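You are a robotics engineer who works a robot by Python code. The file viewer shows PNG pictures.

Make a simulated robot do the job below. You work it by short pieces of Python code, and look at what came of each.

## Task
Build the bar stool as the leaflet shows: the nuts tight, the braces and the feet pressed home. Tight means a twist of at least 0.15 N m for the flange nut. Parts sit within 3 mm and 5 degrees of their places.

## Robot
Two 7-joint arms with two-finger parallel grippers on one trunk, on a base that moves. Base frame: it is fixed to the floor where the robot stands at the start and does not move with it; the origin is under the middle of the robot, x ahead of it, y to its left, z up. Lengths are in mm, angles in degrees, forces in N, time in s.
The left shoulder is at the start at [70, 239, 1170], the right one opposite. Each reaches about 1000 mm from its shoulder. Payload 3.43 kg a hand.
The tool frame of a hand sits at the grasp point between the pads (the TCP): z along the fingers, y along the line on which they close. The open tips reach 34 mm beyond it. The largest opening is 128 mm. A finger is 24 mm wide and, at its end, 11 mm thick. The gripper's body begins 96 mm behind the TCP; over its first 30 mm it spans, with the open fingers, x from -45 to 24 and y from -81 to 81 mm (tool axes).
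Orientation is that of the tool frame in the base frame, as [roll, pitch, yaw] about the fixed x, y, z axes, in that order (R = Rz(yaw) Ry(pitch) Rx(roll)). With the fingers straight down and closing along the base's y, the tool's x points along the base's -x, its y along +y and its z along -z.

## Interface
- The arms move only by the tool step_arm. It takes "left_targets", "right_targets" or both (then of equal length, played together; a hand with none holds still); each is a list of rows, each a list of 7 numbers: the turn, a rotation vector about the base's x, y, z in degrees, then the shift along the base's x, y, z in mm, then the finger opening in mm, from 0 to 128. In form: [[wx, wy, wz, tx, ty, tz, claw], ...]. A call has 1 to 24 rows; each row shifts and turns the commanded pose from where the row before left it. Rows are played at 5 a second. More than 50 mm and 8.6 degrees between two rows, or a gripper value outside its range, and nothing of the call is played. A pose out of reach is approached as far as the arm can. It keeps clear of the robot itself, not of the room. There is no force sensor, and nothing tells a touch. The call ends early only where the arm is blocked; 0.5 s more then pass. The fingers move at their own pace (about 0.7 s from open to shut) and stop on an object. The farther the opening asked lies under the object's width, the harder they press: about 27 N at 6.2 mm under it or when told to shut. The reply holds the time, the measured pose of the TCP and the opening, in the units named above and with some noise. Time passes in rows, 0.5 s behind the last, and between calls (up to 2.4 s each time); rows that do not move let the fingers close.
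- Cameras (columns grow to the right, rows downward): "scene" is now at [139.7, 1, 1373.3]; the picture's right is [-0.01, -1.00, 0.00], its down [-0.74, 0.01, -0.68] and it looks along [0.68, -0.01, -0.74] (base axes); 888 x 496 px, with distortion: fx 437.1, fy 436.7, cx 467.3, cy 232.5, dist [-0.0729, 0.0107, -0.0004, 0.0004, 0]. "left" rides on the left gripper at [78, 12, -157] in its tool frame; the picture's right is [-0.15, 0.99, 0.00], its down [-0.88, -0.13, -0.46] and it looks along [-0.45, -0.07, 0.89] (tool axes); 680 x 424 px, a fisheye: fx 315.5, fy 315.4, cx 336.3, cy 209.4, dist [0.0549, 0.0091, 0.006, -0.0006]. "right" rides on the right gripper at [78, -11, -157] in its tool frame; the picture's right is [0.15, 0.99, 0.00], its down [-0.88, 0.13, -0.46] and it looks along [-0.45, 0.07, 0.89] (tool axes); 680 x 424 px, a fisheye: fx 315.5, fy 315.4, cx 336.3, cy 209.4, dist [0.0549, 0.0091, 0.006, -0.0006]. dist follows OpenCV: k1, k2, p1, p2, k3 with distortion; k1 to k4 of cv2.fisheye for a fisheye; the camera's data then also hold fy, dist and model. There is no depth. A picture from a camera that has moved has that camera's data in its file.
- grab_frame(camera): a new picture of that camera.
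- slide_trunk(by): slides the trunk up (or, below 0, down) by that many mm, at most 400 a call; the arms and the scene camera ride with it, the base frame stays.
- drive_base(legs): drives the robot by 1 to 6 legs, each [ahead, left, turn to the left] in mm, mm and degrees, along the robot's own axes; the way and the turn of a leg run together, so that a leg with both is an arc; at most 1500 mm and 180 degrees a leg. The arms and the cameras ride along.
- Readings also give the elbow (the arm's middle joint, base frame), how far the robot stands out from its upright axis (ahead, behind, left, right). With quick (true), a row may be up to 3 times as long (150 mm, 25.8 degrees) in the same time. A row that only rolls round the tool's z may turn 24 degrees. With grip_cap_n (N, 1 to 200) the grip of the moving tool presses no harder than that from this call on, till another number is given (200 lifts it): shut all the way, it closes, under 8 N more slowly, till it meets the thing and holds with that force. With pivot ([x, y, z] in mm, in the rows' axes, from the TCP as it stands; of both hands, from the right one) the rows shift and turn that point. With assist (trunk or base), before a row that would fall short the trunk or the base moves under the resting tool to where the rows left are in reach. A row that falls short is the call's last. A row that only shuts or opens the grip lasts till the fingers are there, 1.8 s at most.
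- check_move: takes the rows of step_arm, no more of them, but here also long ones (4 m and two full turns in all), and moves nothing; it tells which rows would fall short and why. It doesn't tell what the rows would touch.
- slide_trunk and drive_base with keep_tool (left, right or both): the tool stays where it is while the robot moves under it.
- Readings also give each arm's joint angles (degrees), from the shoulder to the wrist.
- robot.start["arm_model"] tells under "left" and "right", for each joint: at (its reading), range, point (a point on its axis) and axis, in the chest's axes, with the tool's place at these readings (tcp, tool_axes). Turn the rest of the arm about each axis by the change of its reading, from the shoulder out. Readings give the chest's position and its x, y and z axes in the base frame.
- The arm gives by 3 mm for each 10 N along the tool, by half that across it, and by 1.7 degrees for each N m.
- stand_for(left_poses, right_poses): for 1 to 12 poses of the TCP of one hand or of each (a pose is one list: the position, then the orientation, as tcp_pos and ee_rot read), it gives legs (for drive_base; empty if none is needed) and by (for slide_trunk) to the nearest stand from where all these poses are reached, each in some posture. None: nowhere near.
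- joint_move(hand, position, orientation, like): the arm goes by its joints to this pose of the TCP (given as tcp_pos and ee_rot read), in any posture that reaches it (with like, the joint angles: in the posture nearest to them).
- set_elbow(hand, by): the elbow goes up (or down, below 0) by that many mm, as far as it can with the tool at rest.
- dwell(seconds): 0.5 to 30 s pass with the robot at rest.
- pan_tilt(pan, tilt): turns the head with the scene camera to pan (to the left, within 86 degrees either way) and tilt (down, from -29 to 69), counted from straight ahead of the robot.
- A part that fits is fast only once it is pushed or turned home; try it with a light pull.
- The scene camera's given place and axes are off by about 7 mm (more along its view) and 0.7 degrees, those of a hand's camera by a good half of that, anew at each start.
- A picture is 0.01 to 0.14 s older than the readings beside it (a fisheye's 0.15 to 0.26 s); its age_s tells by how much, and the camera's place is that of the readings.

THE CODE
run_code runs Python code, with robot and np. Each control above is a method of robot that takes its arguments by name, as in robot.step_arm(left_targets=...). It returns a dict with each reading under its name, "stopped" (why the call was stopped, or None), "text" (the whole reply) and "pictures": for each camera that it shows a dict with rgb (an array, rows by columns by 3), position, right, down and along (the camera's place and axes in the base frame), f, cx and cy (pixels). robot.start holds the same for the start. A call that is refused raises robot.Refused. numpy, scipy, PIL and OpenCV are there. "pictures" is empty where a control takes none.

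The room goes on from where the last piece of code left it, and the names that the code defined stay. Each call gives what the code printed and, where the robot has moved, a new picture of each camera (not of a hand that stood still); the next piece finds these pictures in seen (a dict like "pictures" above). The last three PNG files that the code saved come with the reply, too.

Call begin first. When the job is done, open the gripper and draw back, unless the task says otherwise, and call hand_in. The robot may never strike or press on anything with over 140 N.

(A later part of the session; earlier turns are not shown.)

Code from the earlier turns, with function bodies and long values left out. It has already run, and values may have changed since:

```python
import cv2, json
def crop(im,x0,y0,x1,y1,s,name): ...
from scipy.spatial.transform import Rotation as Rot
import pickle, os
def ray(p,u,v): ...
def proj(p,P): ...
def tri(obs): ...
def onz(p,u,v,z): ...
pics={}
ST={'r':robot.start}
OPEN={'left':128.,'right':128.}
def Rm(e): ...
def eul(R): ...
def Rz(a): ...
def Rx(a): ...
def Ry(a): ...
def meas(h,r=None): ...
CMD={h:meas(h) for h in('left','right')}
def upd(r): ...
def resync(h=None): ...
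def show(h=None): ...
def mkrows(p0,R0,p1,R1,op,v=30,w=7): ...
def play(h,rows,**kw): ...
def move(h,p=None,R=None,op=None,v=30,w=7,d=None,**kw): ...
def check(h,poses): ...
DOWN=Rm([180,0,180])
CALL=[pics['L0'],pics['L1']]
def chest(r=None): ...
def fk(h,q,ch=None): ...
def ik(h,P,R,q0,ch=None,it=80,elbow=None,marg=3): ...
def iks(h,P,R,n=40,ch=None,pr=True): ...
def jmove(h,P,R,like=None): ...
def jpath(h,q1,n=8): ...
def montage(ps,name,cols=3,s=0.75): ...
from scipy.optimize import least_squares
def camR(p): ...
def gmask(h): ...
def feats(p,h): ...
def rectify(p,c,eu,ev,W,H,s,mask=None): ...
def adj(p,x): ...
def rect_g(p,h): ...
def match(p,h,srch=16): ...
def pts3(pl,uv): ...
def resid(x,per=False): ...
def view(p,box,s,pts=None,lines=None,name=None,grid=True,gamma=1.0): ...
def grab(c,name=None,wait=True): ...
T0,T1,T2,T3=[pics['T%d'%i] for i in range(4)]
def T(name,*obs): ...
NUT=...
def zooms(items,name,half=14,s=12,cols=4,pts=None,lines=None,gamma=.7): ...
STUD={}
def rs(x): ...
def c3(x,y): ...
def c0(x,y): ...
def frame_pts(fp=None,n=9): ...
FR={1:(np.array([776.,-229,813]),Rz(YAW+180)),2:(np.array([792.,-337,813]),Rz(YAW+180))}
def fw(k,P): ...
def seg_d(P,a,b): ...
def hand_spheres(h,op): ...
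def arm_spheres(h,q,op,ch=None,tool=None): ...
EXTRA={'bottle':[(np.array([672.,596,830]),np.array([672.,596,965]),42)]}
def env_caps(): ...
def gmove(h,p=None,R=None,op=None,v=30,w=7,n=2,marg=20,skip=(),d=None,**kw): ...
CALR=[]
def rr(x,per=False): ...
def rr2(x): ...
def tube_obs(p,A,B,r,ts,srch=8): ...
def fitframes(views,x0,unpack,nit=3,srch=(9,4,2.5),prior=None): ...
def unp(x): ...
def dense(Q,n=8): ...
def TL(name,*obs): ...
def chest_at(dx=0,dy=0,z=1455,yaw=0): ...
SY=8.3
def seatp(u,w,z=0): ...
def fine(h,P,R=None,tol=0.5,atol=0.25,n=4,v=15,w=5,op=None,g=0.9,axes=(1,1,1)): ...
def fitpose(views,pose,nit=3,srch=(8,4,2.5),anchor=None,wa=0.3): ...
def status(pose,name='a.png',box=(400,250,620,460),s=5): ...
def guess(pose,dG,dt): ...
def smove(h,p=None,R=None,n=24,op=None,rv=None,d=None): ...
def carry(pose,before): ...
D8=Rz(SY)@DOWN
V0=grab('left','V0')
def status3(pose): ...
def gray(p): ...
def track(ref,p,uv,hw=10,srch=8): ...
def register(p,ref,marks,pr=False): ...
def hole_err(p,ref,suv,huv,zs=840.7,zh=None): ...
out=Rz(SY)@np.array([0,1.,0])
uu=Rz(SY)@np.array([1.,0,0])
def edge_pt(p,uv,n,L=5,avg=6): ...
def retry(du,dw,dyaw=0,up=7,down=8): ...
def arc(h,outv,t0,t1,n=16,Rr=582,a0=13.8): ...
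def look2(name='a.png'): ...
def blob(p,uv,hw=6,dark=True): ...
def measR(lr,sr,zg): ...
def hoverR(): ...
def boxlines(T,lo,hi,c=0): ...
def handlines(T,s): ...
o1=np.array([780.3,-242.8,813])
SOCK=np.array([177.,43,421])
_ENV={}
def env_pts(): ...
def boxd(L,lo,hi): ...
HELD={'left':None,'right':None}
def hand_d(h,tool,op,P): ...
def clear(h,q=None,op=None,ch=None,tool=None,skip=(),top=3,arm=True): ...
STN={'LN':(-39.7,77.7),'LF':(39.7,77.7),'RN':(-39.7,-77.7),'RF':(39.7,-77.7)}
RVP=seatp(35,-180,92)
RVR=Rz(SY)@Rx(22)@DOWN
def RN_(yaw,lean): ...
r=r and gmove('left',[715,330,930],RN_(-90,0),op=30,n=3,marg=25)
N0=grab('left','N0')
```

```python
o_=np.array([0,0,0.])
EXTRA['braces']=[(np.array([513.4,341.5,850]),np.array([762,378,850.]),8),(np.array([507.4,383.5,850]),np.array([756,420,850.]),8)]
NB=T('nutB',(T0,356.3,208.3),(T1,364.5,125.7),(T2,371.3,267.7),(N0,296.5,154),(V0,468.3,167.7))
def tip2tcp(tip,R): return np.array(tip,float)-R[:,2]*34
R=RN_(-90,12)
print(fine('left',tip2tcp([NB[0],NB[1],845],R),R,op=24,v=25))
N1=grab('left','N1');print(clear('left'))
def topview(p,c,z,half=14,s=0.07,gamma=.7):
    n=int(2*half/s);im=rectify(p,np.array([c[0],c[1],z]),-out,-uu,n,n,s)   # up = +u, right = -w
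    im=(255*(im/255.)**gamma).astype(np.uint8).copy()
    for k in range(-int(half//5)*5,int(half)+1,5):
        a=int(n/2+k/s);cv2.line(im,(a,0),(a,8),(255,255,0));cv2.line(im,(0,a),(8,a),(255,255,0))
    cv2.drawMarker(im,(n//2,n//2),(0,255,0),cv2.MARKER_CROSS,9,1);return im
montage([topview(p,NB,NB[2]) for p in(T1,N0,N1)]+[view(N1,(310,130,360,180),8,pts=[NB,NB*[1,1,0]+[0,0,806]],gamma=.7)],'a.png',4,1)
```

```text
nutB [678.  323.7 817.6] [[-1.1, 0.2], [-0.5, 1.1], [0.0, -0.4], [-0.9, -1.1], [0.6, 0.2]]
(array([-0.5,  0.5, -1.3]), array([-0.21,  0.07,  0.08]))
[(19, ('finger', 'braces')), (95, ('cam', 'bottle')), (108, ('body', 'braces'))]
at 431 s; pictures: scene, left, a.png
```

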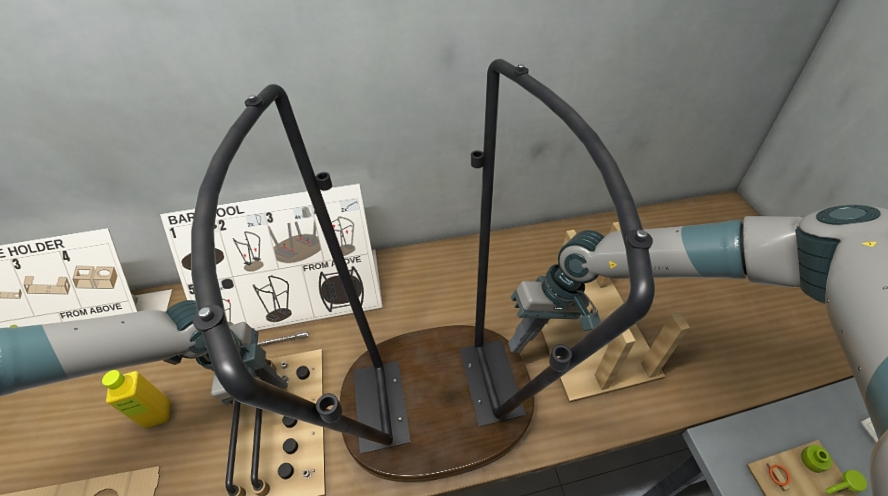

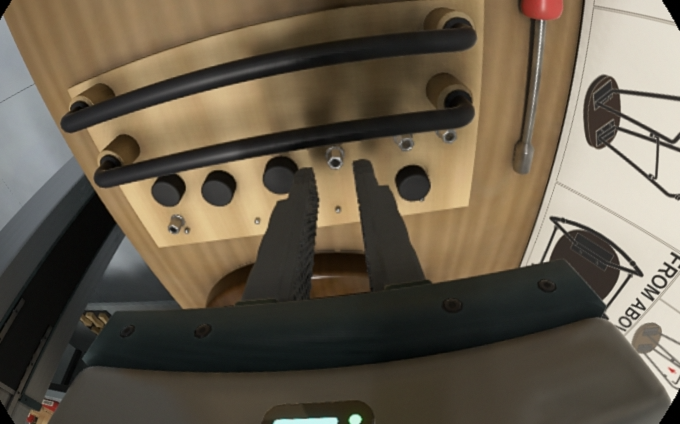

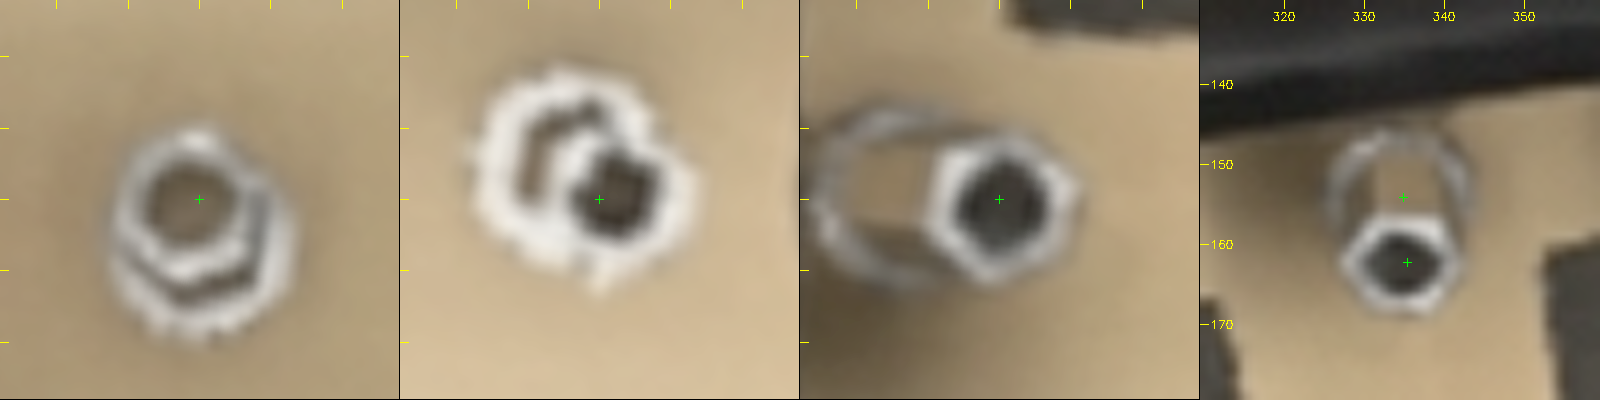

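```python
R=RN_(-70,12)
print(clear('left',op=20,tool=(tip2tcp([NB[0],NB[1],811.5],R),R),arm=False))
print(fine('left',tip2tcp([NB[0],NB[1],824],R),R,op=20,v=8))
N2=grab('left','N2');print(clear('left'))
montage([topview(N2,NB,NB[2]),view(N2,(305,145,365,205),7,pts=[NB,NB*[1,1,0]+[0,0,806]],gamma=.7)],'a.png',4,1)
```

```text
[(3, ('finger', 'braces')), (75, ('body', 'braces')), (99, ('cam', 'bottle'))]
(array([-1.3,  0.2,  0.4]), array([ 0.17,  0.31, -0.34]))
[(8, ('finger', 'braces')), (89, ('body', 'braces')), (101, ('cam', 'bottle'))]
at 435 s; pictures: scene, left, a.png
```

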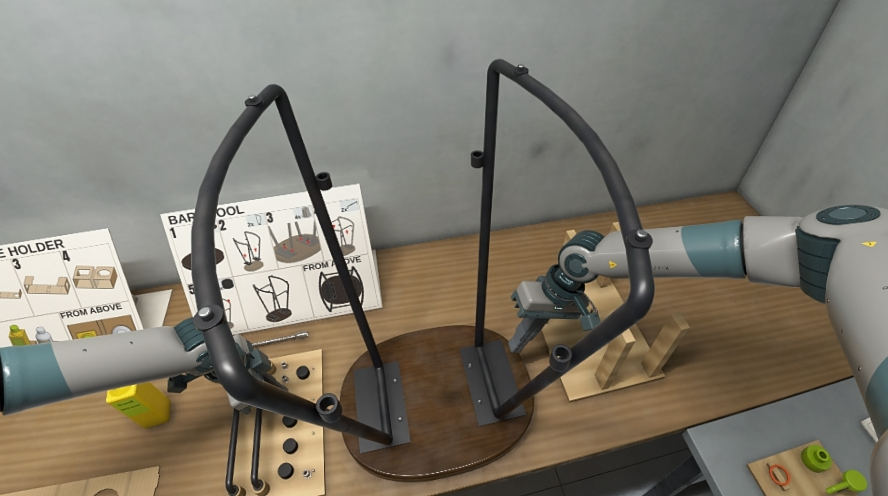

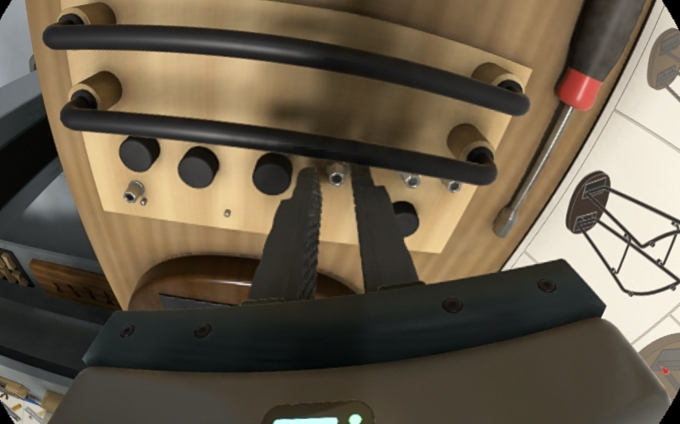

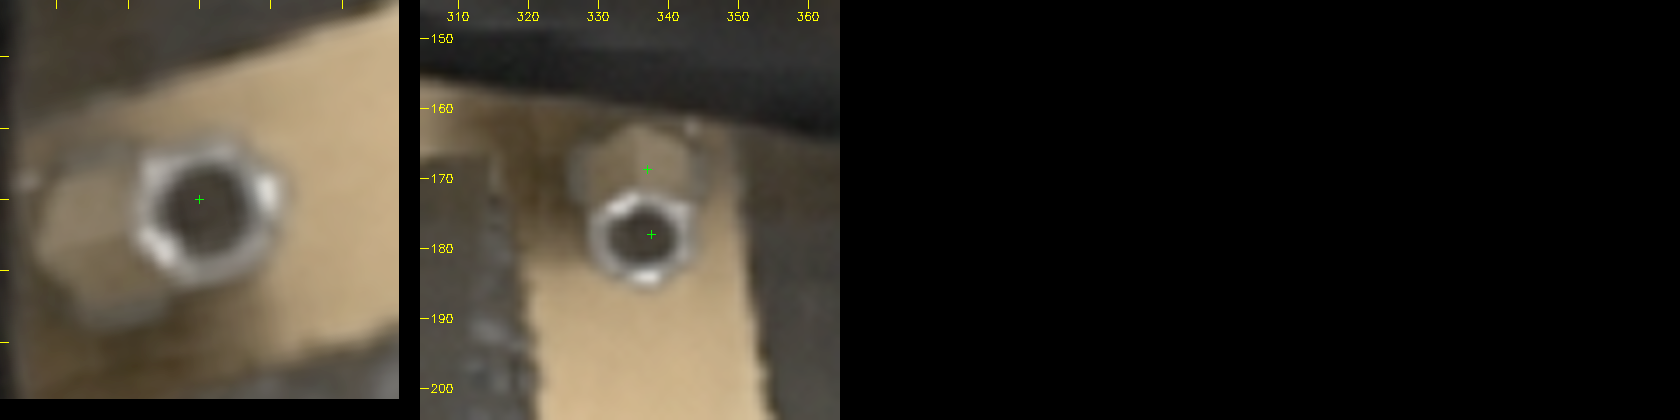

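```python
tipg=np.array([NB[0]-0.6,NB[1]-0.5,812])-out*1.5
print(fine('left',tip2tcp(tipg,R),R,op=17,v=4,n=2,tol=0.8))
move('left',op=0);move('left',op=0);show('left');TG=meas('left')
N3=grab('left','N3')
move('left',d=np.array([0,0,20.])-out*3,v=5);move('left',d=np.array([0,0,50.])-out*5,v=15);show('left')
N4=grab('left','N4')
montage([view(p,(305,150,365,215),8,gamma=.7,pts=[NB]) for p in(N3,N4)],'a.png',4,1)
```

```text
(array([-0.4,  0.2, -0.5]), array([-0.04, -0.13,  0.02]))
left [675.1, 328.9, 844.9] [-180.0, 12.1, 118.3] op 9.0 J [55.3, 51.4, -101.4, 90.8, 66.3, -41.7, -13.3] elb [457.3, 552.7, 1292.4]
t 437.5 chest [157.9, 1.2, 1461.0] base [149.5, -1.0, 0.3] stopped None
left [673.1, 323.0, 912.7] [179.9, 12.1, 118.3] op 9.0 J [60.0, 55.7, -99.3, 100.7, 66.4, -48.9, -9.8] elb [448.7, 575.9, 1323.0]
t 440.7 chest [157.7, 1.2, 1461.0] base [149.5, -1.0, 0.3] stopped None
at 441 s; pictures: scene, left, a.png
```

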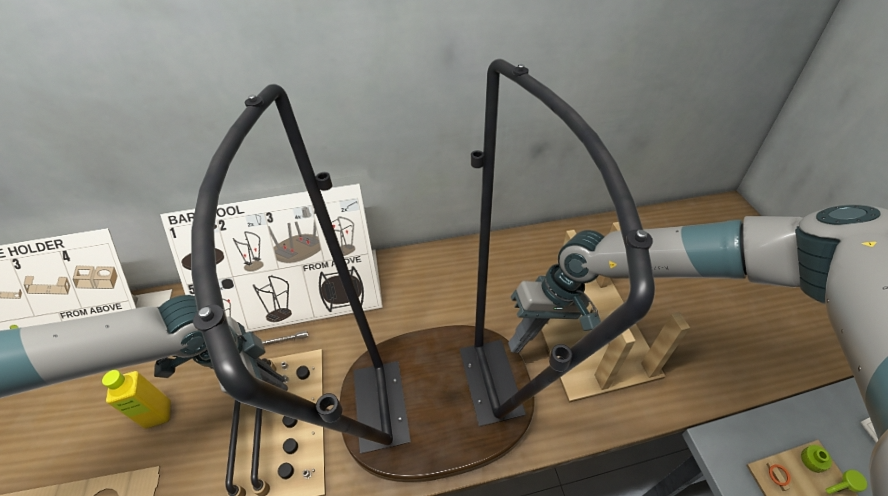

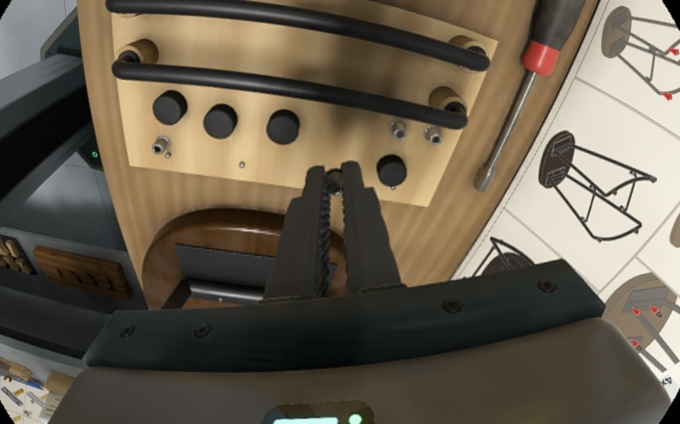

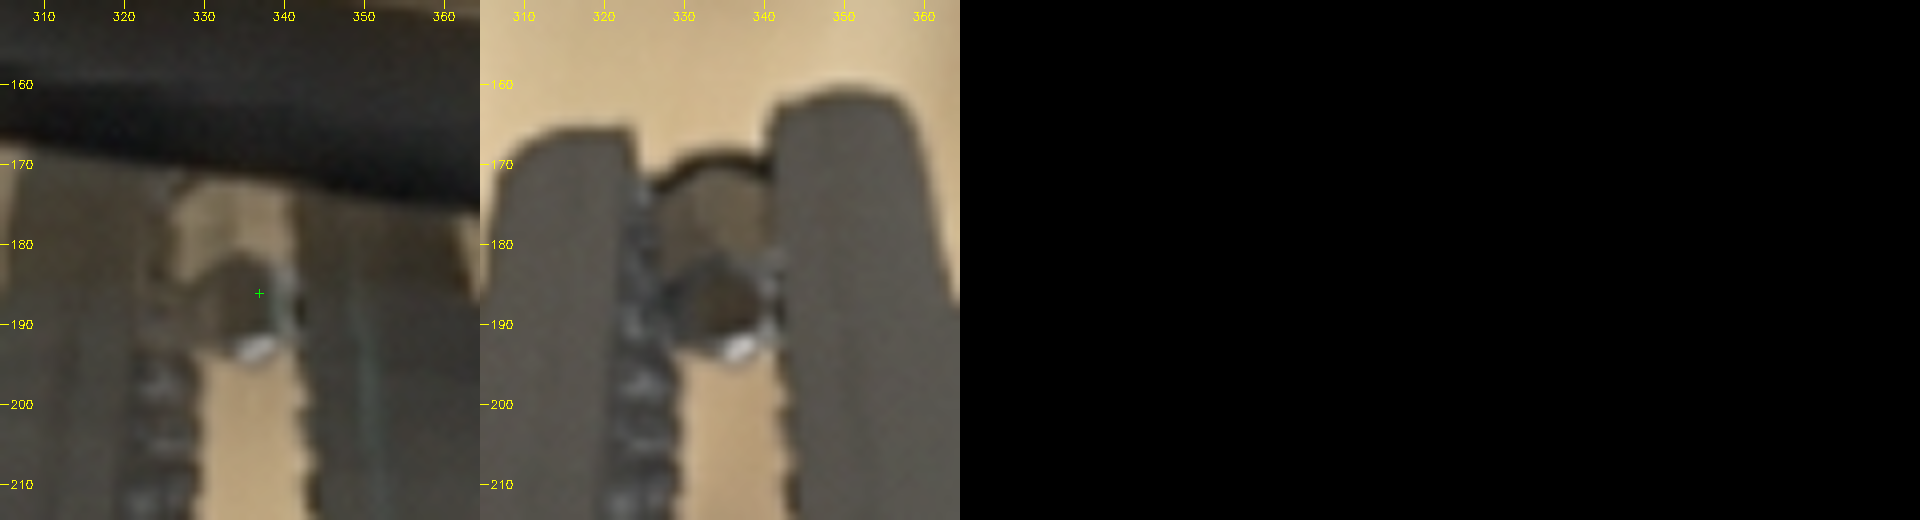

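```python
def inhand(p,T_,uv,z):
    X=onz(p,*uv,z);return (X-T_[0])@T_[1],(X-[0,0,11.6]-T_[0])@T_[1]
NT,NBt=inhand(N3,N3['tool'],(334.8,187.8),817.6);print(NT.round(1),NBt.round(1))
R=RN_(-90,12)
def path(h,pts,marg=18,n=2,v=25,**kw):
    for P,R_ in pts:
        r=gmove(h,P,R_,n=n,marg=marg,v=v,**kw)
        print((Rz(-SY)@(meas(h)[0]-seatp(0,0,0))).round(),'elb',(Rz(-SY)@(np.array(ST['r'][h+'_elbow'])-seatp(0,0,0))).round(),clear(h,top=2))
        if r is None: return False
    return True
ok=path('left',[(seatp(0,260,130),R),(seatp(0,160,130),R),(seatp(0,60,130),R),(seatp(0,-30,120),R)]);show('left')
```

```text
[-1.  -1.5 28.2] [ 1.4 -1.5 39.6]
[ -1. 261. 130.] elb [-131.  587.  510.] [(98, ('finger', 'braces')), (136, ('body', 'frame1'))]
[ -3. 158. 132.] elb [-80. 517. 482.] [(56, ('body', 'frame1')), (71, ('finger', 'frame1'))]
[ -4.  60. 133.] elb [-49. 430. 455.] [(48, ('body', 'frame1')), (77, ('finger', 'frame1'))]
[ -4. -31. 123.] elb [-32. 349. 434.] [(80, ('upper', 'frame1')), (85, ('finger', 'frame2'))]
left [666.0, -11.9, 953.5] [-179.9, 12.0, 98.4] op 9.3 J [61.6, 20.3, -95.5, 98.9, 60.5, -67.7, 0.9] elb [583.9, 360.3, 1264.5]
t 450.3 chest [159.3, -1.6, 1461.0] base [149.5, -1.0, 0.3] stopped None
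at 450 s; pictures: scene, left
```

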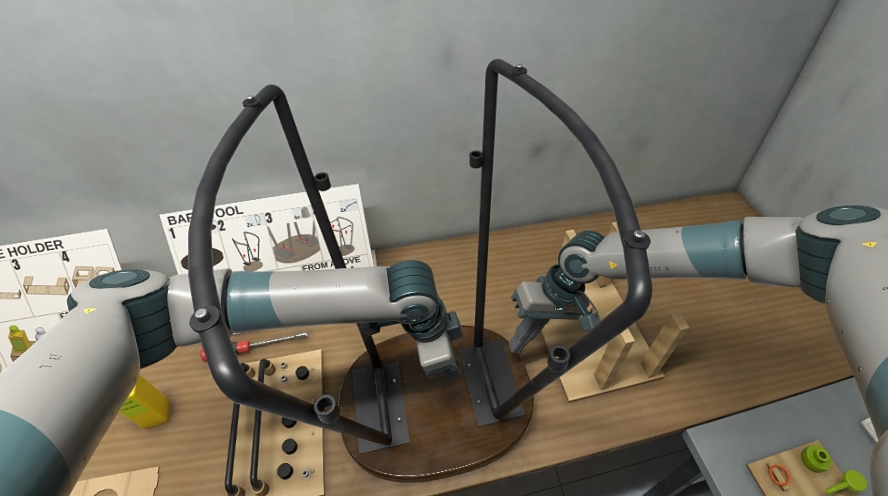

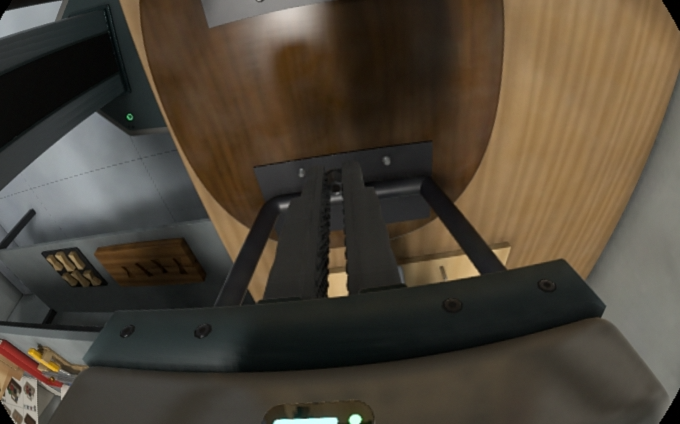

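```python
W0=grab('right','W0')
def nut2tcp(X,R): return np.array(X,float)-R@NBt
SRF=STUD['RF']
ok=path('left',[(nut2tcp(SRF+[0,0,30],R),R)],marg=4)
print(fine('left',nut2tcp(SRF+[0,0,16],R),R,v=6))
def nutpts(T_=None):
    P,R_=T_ or meas('left');return np.array([P+R_@NT,P+R_@NBt])
def both(X,name='a.png',half=26,s=10):
    l=grab('left');w=grab('right',wait=False);pts=np.vstack([nutpts(),X])
    c=(pts[1]+pts[2])/2
    zooms([(l,c),(w,c)],name,half=half,s=s,pts=pts,gamma=.55);return l,w
l,w=both(SRF,half=32)
```

```text
[ 41. -71.  81.] elb [-38. 296. 415.] [(22, ('finger', 'frame2')), (36, ('body', 'frame2'))]
(array([-0.5, -2.1,  0.3]), array([-0.16, -0.32, -0.34]))
at 457 s; pictures: scene, left
```

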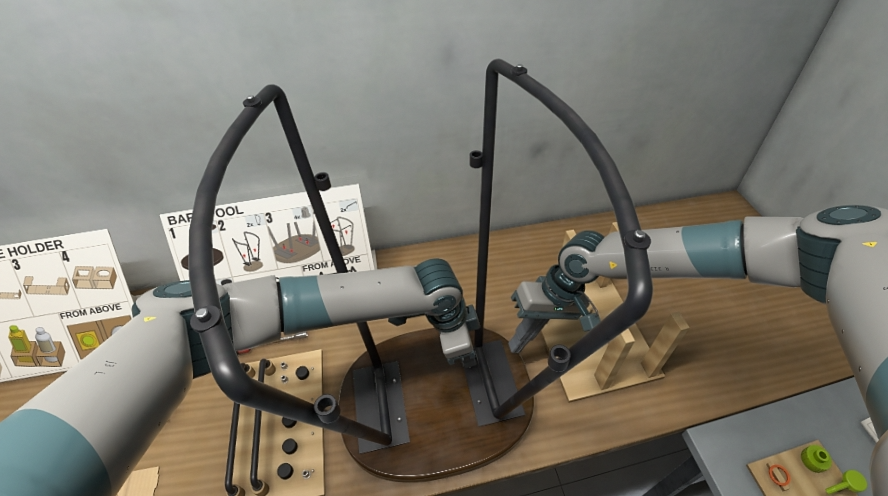

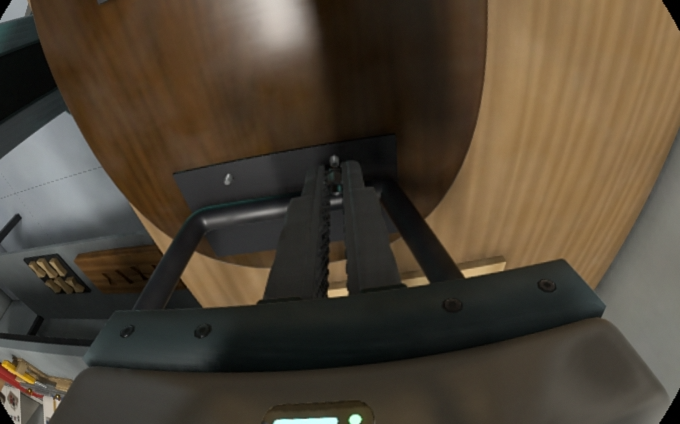

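```python
def showboth(l,w,X,name='a.png',half=26,s=10):
    pts=np.vstack([nutpts(l['tool']),X]);c=(pts[1]+pts[2])/2
    zooms([(l,c),(w,c)],name,half=half,s=s,pts=pts,gamma=.55,cols=2)
showboth(l,w,SRF,'n1.png',32,11)
print(os.listdir('.'))
```

```text
['now.json', '.link', '.new', 'a.png', 'h1.png', '.mark', 'h0.png', 'c.png', '.shown', 'n1.png', 'h2.png', 'printed.txt', 'pics', 'b.png']
at 457 s; pictures: n1.png
```

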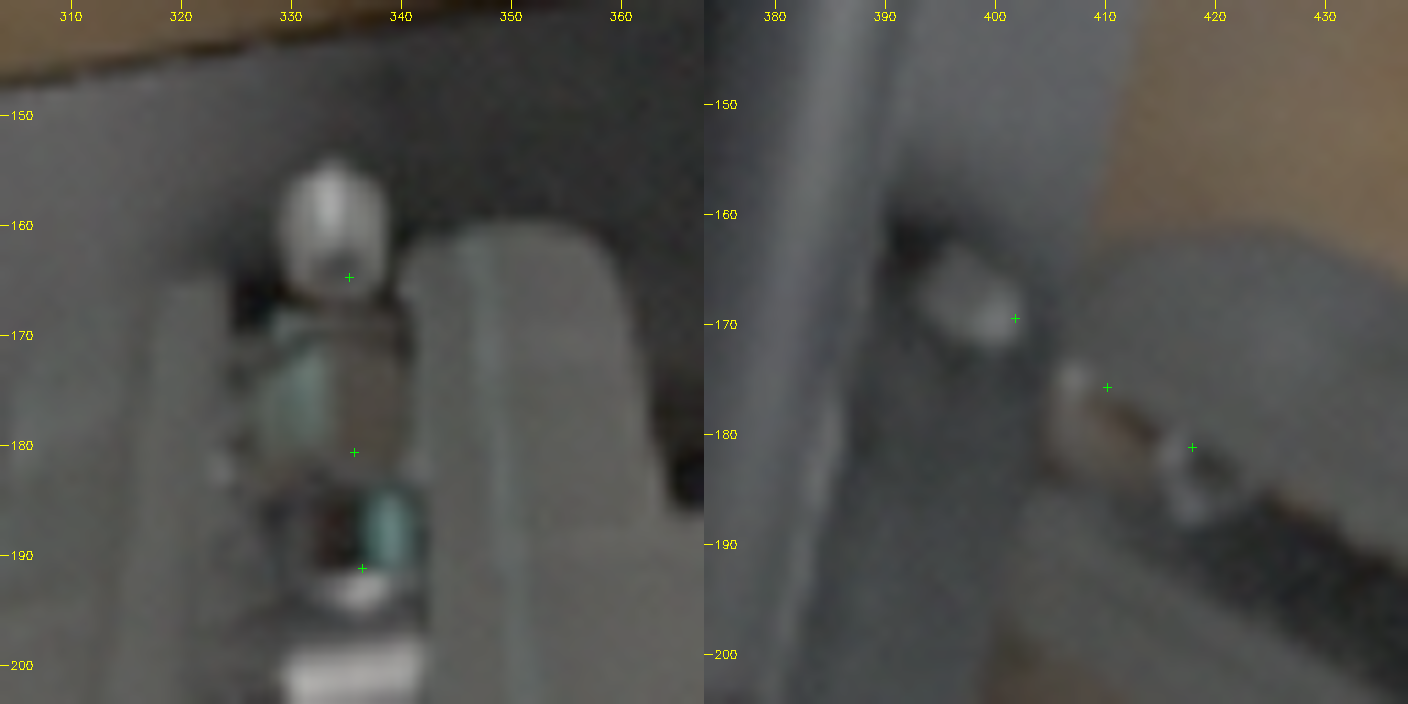

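```python
def rel(p):
    P,R=p['tool'];raw=p.get('raw',p);return (np.array(raw['position'])-P)@R,R.T@camR(raw)
NOM={}
for h,L in(('left',CALL[4:]+[pics[k] for k in('T0','T1','T2','T3','S0','S1','S2','S3','V0','N0','N1')]),('right',CALR+[pics['g1a'],pics['g1b']])):
    A=[rel(p) for p in L];t=np.median([a[0] for a in A],0);Rn=Rot.from_matrix([a[1] for a in A]).mean().as_matrix();NOM[h]=(t,Rn)
    print(h,t.round(2),np.std([a[0] for a in A],0).round(2))
for p in(N2,N3,N4,l): print((rel(p)[0]-NOM['left'][0]).round(2),np.degrees(Rot.from_matrix(NOM['left'][1].T@rel(p)[1]).as_rotvec()).round(2))
def toolof(p):
    t,Rn=NOM[p['cam']];R=camR(p['raw'])@Rn.T;return np.array(p['raw']['position'])-R@t,R
_grab2=grab
def grab(c,name=None,wait=True):
    p=_grab2(c,name,wait)
    if c!='scene': p['tool_read']=p['tool'];p['tool']=toolof(p)
    return p
for k in range(8):
    p=grab('left');print(ST['r']['clock'],p['tool_read'][0],p['tool'][0].round(1),eul(p['tool'][1]).round(2),track(l,p,(228,179),8,6)[0])
```

```text
left [  77.92   12.4  -157.52] [0.82 0.83 1.  ]
right [  77.38  -11.57 -157.11] [0.6  0.76 0.98]
[ 1.05 -1.49 -0.21] [-0.    0.09  0.01]
[ 0.68 -2.39 -0.76] [ 0.01  0.06 -0.11]
[-0.53 -0.45 -1.41] [-0.02  0.1  -0.03]
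[ 2.43 -3.04  0.21] [ 0.06  0.03 -0.13]
457.5 [716.7 -46.6 895.7] [713.4 -44.6 894.9] [179.86  12.03  98.03] [228.04145384 179.00851727]
458.0 [716.7 -46.6 895.7] [713.4 -44.6 894.9] [179.86  12.03  98.03] [228.06778717 179.01919508]
458.5 [716.7 -46.6 895.7] [713.4 -44.6 894.9] [179.86  12.03  98.03] [228.04576349 179.01828432]
459.0 [716.7 -46.6 895.7] [713.4 -44.6 894.9] [179.85  12.03  98.03] [228.02893305 179.0094409 ]
459.5 [716.7 -46.6 895.7] [713.4 -44.6 894.9] [179.86  12.03  98.03] [228.03949118 179.0120039 ]
460.0 [716.7 -46.6 895.7] [713.4 -44.6 894.9] [179.86  12.03  98.03] [228.03538132 178.99750519]
460.5 [716.7 -46.6 895.7] [713.4 -44.6 894.9] [179.86  12.03  98.03] [228.03744507 178.9936924 ]
461.1 [716.7 -46.6 895.7] [713.4 -44.6 894.9] [179.86  12.03  98.03] [228.03580618 179.0111351 ]
at 461 s; pictures: scene
```

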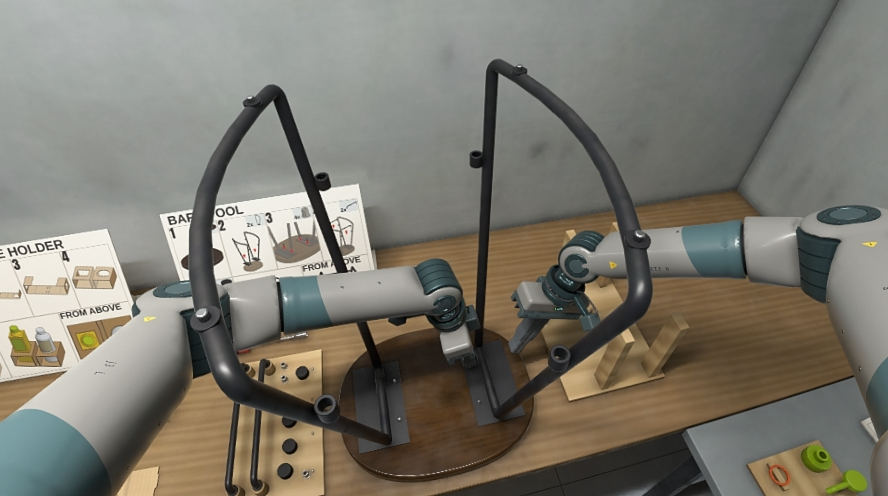

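```python
N3['tool']=toolof(N3);NT,NBt=inhand(N3,N3['tool'],(334.8,187.8),817.6);print(NT.round(1),NBt.round(1))
l['tool']=toolof(l)
Sx=T('stud',(l,334.2,163.7),(w,399.7,169.5));Nx=T('nut',(l,334.8,187.8),(w,419.2,183.3))
print('stud-nut',(Rz(-SY)@(Sx-Nx)).round(2),'from own camera only',(Rz(-SY)@(onz(l,334.2,163.7,840.7)-nutpts(l['tool'])[0])).round(2))
print('nut top in tool',((Nx-l['tool'][0])@l['tool'][1]).round(1))
```

```text
[-1.7  0.7 29. ] [ 0.7  0.7 40.3]
stud [716.7 -52.  838.4] [[1.2, 0.3], [0.4, -0.8]]
nut [716.5 -51.3 868.4] [[2.1, 0.5], [0.7, -1.4]]
stud-nut [  0.08  -0.65 -30.02] from own camera only [  0.78   1.61 -26.17]
nut top in tool [-1.5  2.  27.3]
at 461 s; pictures: none, as the robot has not moved
```

```python
def track2(ref,p,uv0,uv1,hw=8,srch=6):
    g0,g1=gray(ref),gray(p)
    Tm=cv2.getRectSubPix(g0,(2*hw+1,2*hw+1),(float(uv0[0]),float(uv0[1])));a=hw+srch
    Im=cv2.getRectSubPix(g1,(2*a+1,2*a+1),(float(uv1[0]),float(uv1[1])))
    c=cv2.matchTemplate(Im,Tm,cv2.TM_CCOEFF_NORMED);_,mx,_,(i,j)=cv2.minMaxLoc(c)
    if min(i,j)==0 or max(i,j)==2*srch: return None,0
    dx=0.5*(c[j,i-1]-c[j,i+1])/(c[j,i-1]-2*c[j,i]+c[j,i+1]);dy=0.5*(c[j-1,i]-c[j+1,i])/(c[j-1,i]-2*c[j,i]+c[j+1,i])
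    return np.array(uv1,float)+[i+dx-srch,j+dy-srch],mx
def reg3(p,ref,X,pr=False,thr=0.75):
    X=np.array(X,float);A=[];U=[]
    for x,u0,u1 in zip(X,proj(ref,X),proj(p,X)):
        if not(10<u0[0]<ref['rgb'].shape[1]-10 and 10<u0[1]<ref['rgb'].shape[0]-10): continue
        uv,mx=track2(ref,p,u0,u1)
        if mx>thr: A.append(x);U.append(uv)
    if len(A)<2: print('no registration',len(A));return p
    A=np.array(A);U=np.array(U)
    s=least_squares(lambda x:np.r_[(proj(adj(p,x),A)-U).ravel(),x[:3]*3,x[3:]*0.25],np.zeros(6),loss='soft_l1',f_scale=.3)
    if pr: print('reg',len(A),s.x.round(2),np.abs(s.fun[:-6]).max().round(2))
    return adj(p,s.x)
lref,wref=l,w
XL=[onz(l,228,179,833.5),onz(l,175,173,830.5),onz(l,396,135,830.5),onz(l,200,215,850),onz(l,209,253,830.5)]
XW=[onz(w,417,82,837),onz(w,334,10,832.5),onz(w,435,35,832.5),onz(w,188,16,812),onz(w,163,159,825),onz(w,172,245,825),onz(w,400,42,850)]
NUV=(334.8,187.8)
def nut_off(Sx,Nprev,wuv,dcmd):
    l=reg3(grab('left'),lref,XL,True);w=reg3(grab('right',wait=False),wref,XW,True)
    pred=np.array(wuv)+proj(w,Nprev+dcmd)[0]-proj(wref,Nprev)[0]
    uv,mx=track2(wref,w,wuv,pred,7,5)
    X,e=tri([(l,*NUV),(w,*(uv if uv is not None else pred))]);print('nut px',None if uv is None else uv.round(1),round(mx,2),e,'stud-nut',(Rz(-SY)@(Sx-X)).round(2))
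    return l,w,X
dc=(Sx-Nx)*[1,1,0]+[0,0,-15.4]
smove('left',d=dc,n=8)
l,w,X=nut_off(Sx,Nx,(419.2,183.3),dc)
zooms([(l,Sx),(w,Sx)],'n2.png',half=26,s=11,pts=np.array([Sx,X,X-[0,0,11.6]]),gamma=.55,cols=2)
```

```text
reg 5 [-0.02 -0.06 -0.05 -1.65 -0.14  0.03] 0.46
reg 7 [ 0.   -0.01 -0.01  0.05 -0.1  -0.02] 0.16
nut px [407.5 176.1] 0.8 [[1.5, 0.3], [0.5, -1.0]] stud-nut [ -0.1    1.4  -14.84]
at 463 s; pictures: scene, left, n2.png
```

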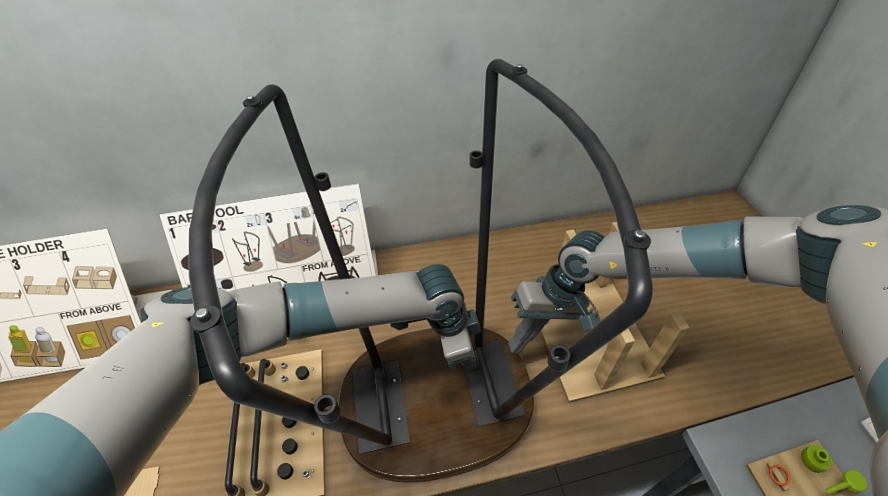

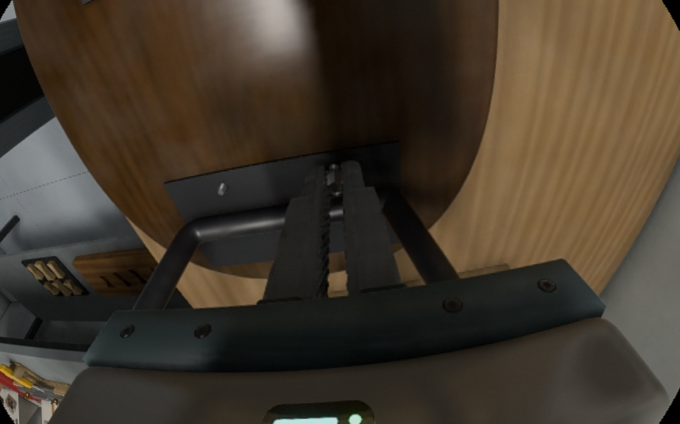

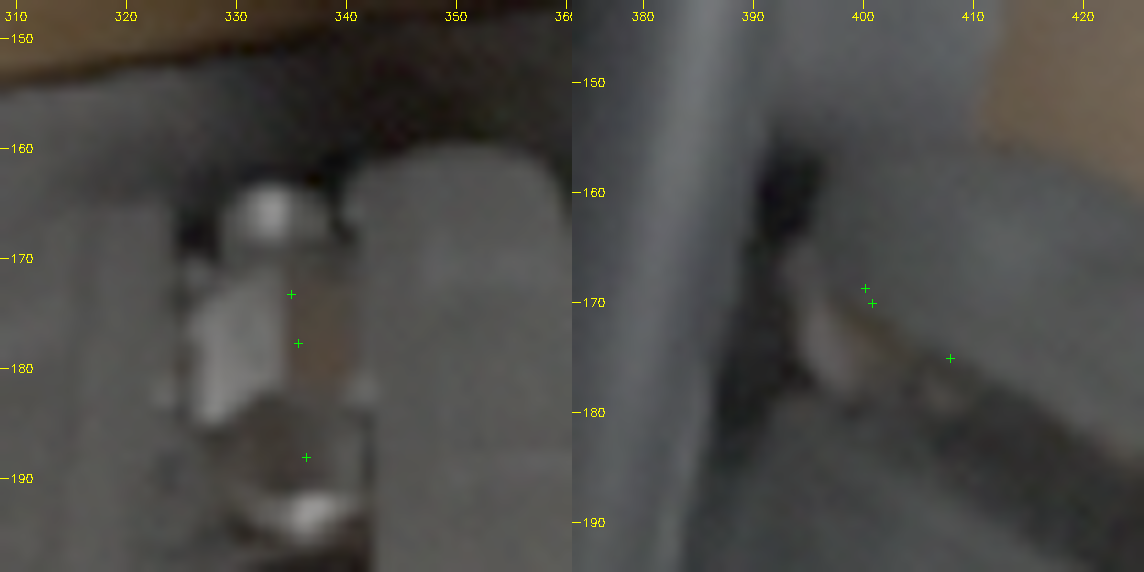

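```python
wuv=(419.2,183.3)
tot=dc.copy()
for dz in(0,-2,-2,-2):
    e=Sx-X;d=np.array([e[0],e[1],0])*(0.9 if Sx[2]-X[2]<-12 else 0)+[0,0,dz];tot+=d
    smove('left',d=d,n=4)
    l,w,X=nut_off(Sx,Nx,wuv,X+d-Nx);print('cmd z',CMD['left'][0][2].round(1),l['tool'][0].round(1))
zooms([(l,Sx),(w,Sx)],'n2.png',half=26,s=11,pts=np.array([Sx,X,X-[0,0,11.6]]),gamma=.55,cols=2)
```

```text
reg 5 [ 0.   -0.04  0.01 -0.79 -1.11 -0.68] 0.39
reg 7 [ 0.   -0.01 -0.    0.04 -0.09 -0.02] 0.13
nut px [408.5 175.5] 0.83 [[1.7, 0.4], [0.5, -1.1]] stud-nut [  0.47   0.28 -14.76]
cmd z 878.6 [714.4 -47.1 879.6]
reg 5 [ 0.06 -0.   -0.04 -0.98 -0.76 -0.78] 0.7
reg 7 [-0.   -0.   -0.01  0.09 -0.1   0.02] 0.21
nut px [407.4 176.3] 0.93 [[1.7, 0.3], [0.5, -1.1]] stud-nut [ -0.75   0.05 -13.21]
cmd z 876.6 [715.6 -45.9 878.8]
reg 5 [ 0.06 -0.01 -0.06 -1.57 -0.72 -0.34] 0.67
reg 7 [-0.01 -0.   -0.03  0.14 -0.18 -0.11] 0.47
nut px [409.5 176.7] 0.8 [[1.7, 0.4], [0.5, -1.1]] stud-nut [ -0.67  -1.75 -14.12]
cmd z 874.6 [715.9 -45.7 877.4]
reg 5 [ 0.03 -0.01 -0.09 -1.66 -0.92  0.08] 0.81
reg 7 [-0.02 -0.01 -0.06  0.23 -0.18 -0.22] 0.45
nut px [406.5 175.3] 0.84 [[1.7, 0.4], [0.5, -1.1]] stud-nut [ -0.28  -0.16 -11.9 ]
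cmd z 872.6 [715.9 -45.8 877.4]
at 469 s; pictures: scene, left, n2.png
```

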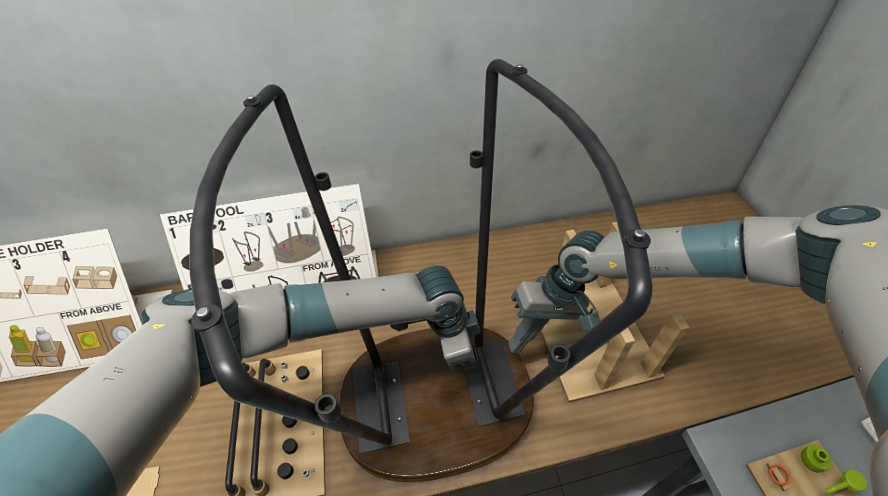

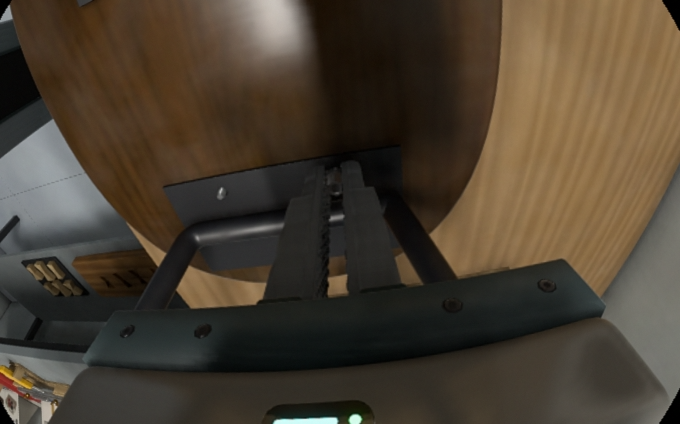

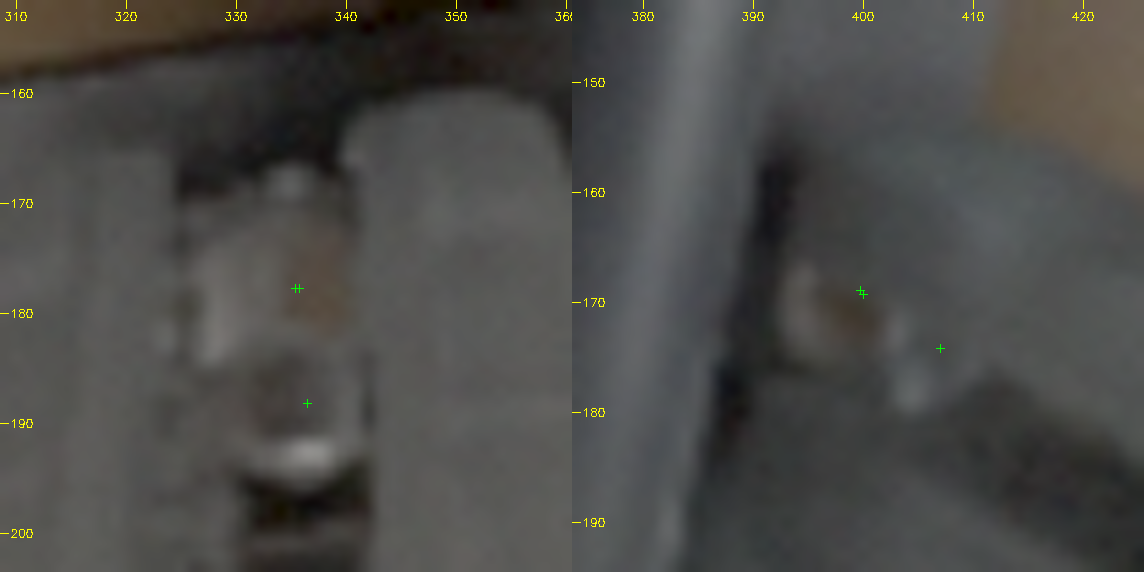

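```python
Xn=nutpts(l['tool'])[1]
row=[]
for a in range(-120,121,15):
    Ra=Rz(a)@l['tool'][1];T_=(SRF-Ra@NBt,Ra);q,e=ik('left',*T_,ST['r']['left_joint angles'])
    c=clear('left',q,9.5,tool=T_,top=2);row.append((a,c[0][0],c[0][1][0],c[1][0],c[1][1][0]))
print(row)
def camnut(): 
    l=reg3(grab('left'),lref,XL);p=dict(l);p['raw']=p
    t=np.array(l['position'])+camR(l)@NC;return (Rz(-SY)@(t-Sx)).round(2),l
NC=camR(lref).T@(Nx-np.array(lref['position']))
print('now',camnut()[0])
for d in[(2,0),(-4,0),(2,0),(0,2),(0,-4),(0,2)]:
    smove('left',d=uu*d[0]+out*d[1],n=4);print(d,camnut()[0])
```

```text
[(-120, -12, 'wrist', -10, 'upper'), (-105, -5, 'cam', -4, 'wrist'), (-90, 4, 'body', 4, 'finger'), (-75, -8, 'body', 2, 'finger'), (-60, -8, 'body', 1, 'finger'), (-45, 0, 'body', 1, 'finger'), (-30, 2, 'finger', 4, 'body'), (-15, 4, 'finger', 17, 'body'), (0, 8, 'finger', 33, 'body'), (15, 4, 'finger', 47, 'body'), (30, 1, 'finger', 48, 'body'), (45, 0, 'finger', 51, 'body'), (60, 0, 'finger', 52, 'elbow'), (75, 1, 'finger', 37, 'elbow'), (90, 2, 'finger', 23, 'elbow'), (105, 0, 'finger', 9, 'elbow'), (120, -5, 'elbow', -2, 'finger')]
now [ 0.5  -0.   11.82]
(2, 0) [ 0.24 -0.22 11.42]
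(-4, 0) [ 0.69  0.39 12.52]
(2, 0) [ 0.55  0.02 11.83]
(0, 2) [ 0.38 -0.12 11.62]
(0, -4) [ 0.52 -0.04 11.83]
(0, 2) [ 0.55 -0.02 11.9 ]
at 479 s; pictures: scene
```

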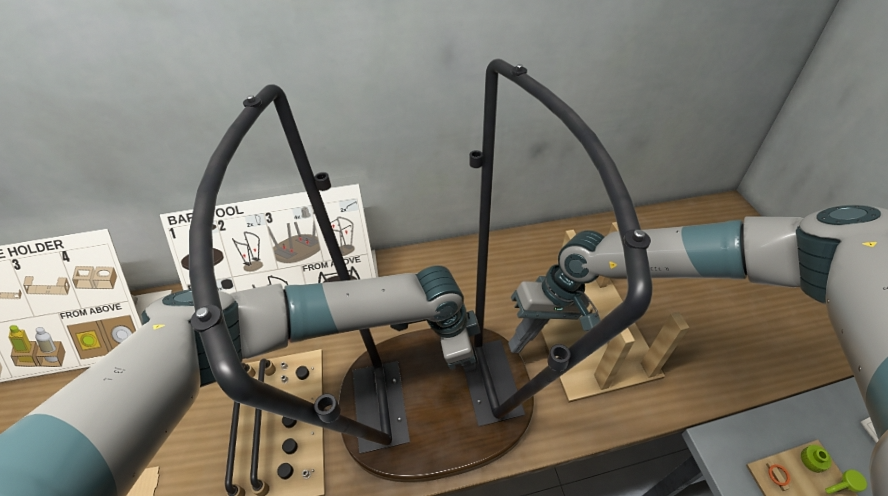

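```python
def turn_about(h,ang,loc,dz=0,w=4,op=None):
    p0,R0=CMD[h];c=p0+R0@np.array(loc,float);n=max(2,int(np.ceil(abs(ang)/w)));rows=[];pp=p0
    for k in range(1,n+1):
        D=Rz(ang*k/n);pk=c+D@(p0-c)+[0,0,dz*k/n];rows.append([0,0,ang/n]+list(pk-pp)+[OPEN[h] if op is None else op]);pp=pk
    return play(h,rows)
smove('left',d=[0,0,1.0],n=2)
turn_about('left',20,NBt);print(grab('left')['tool'][0].round(1),clear('left',top=2))
turn_about('left',-32,NBt);print(grab('left')['tool'][0].round(1),clear('left',top=2))
w0=grab('right');z0=grab('left')['tool'][0][2]
for k in range(4):
    smove('left',d=[0,0,2],n=3);p=grab('left');print('cmd',CMD['left'][0][2].round(1),p['tool'][0].round(1),ST['r']['left_tcp_pos'])
w1=grab('right')
zooms([(w0,Sx),(w1,Sx),(p,NUV)],'n2.png',half=26,s=10,pts=np.array([Sx]),gamma=.55,cols=3)
```

```text
[712.3 -47.1 875.8] [(0, ('finger', 'frame2')), (44, ('body', 'frame2'))]
[716.8 -47.4 875.4] [(0, ('finger', 'frame2')), (15, ('body', 'frame2'))]
cmd 875.6 [716.8 -47.4 875.4] [717.8, -48.0, 876.6]
cmd 877.6 [717.4 -46.9 877.3] [717.7, -48.1, 876.7]
cmd 879.6 [715.5 -47.6 877. ] [717.6, -48.2, 876.8]
cmd 881.6 [716.8 -46.9 877.8] [718.1, -47.4, 879.4]
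at 491 s; pictures: scene, left, n2.png
```

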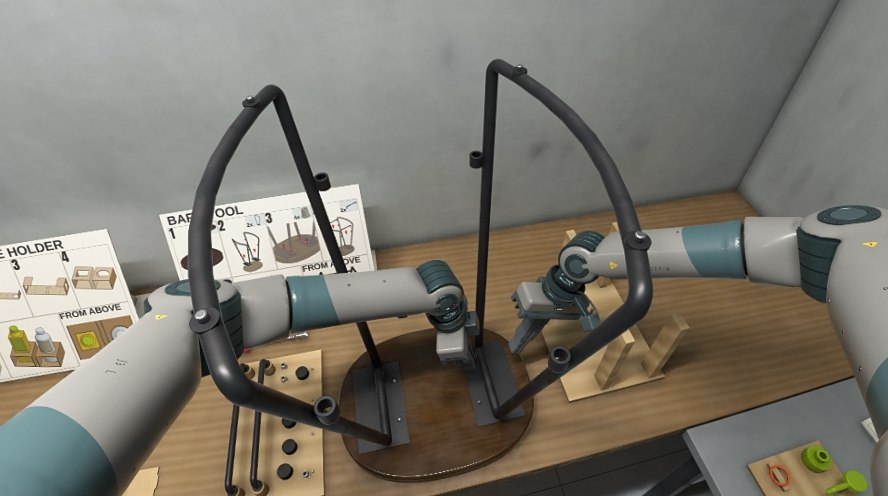

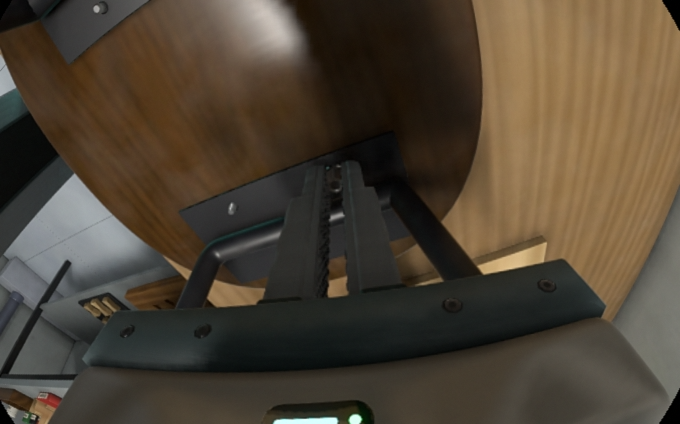

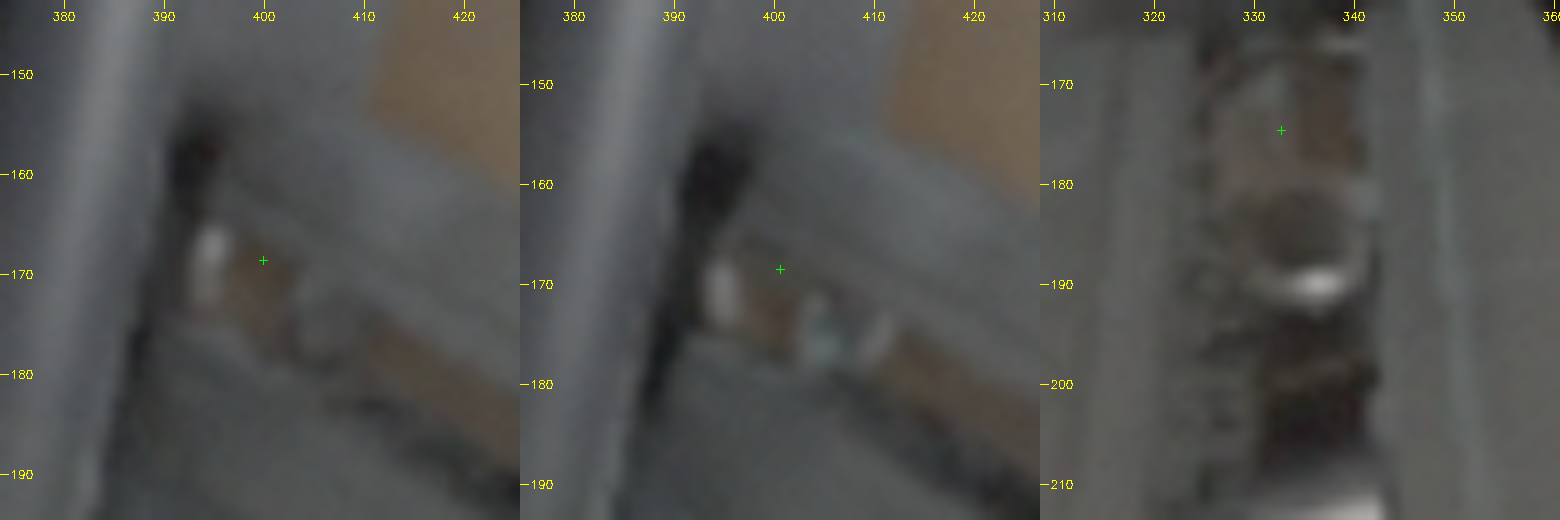

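```python
smove('left',d=[0,0,-3.5],n=3)
move('left',op=15);move('left',op=15);print(ST['r']['left_opening'])
smove('left',d=np.array([0,0,14.])+out*1.5,n=6)
smove('left',d=np.array([0,0,20.])+out*4,R=RN_(-90,12),n=6)
l=grab('left');w=grab('right',wait=False)
zooms([(l,SRF),(w,Sx)],'n2.png',half=22,s=12,pts=np.array([Sx]),gamma=.55,cols=3)
```

```text
15.2
at 496 s; pictures: scene, left, n2.png
```

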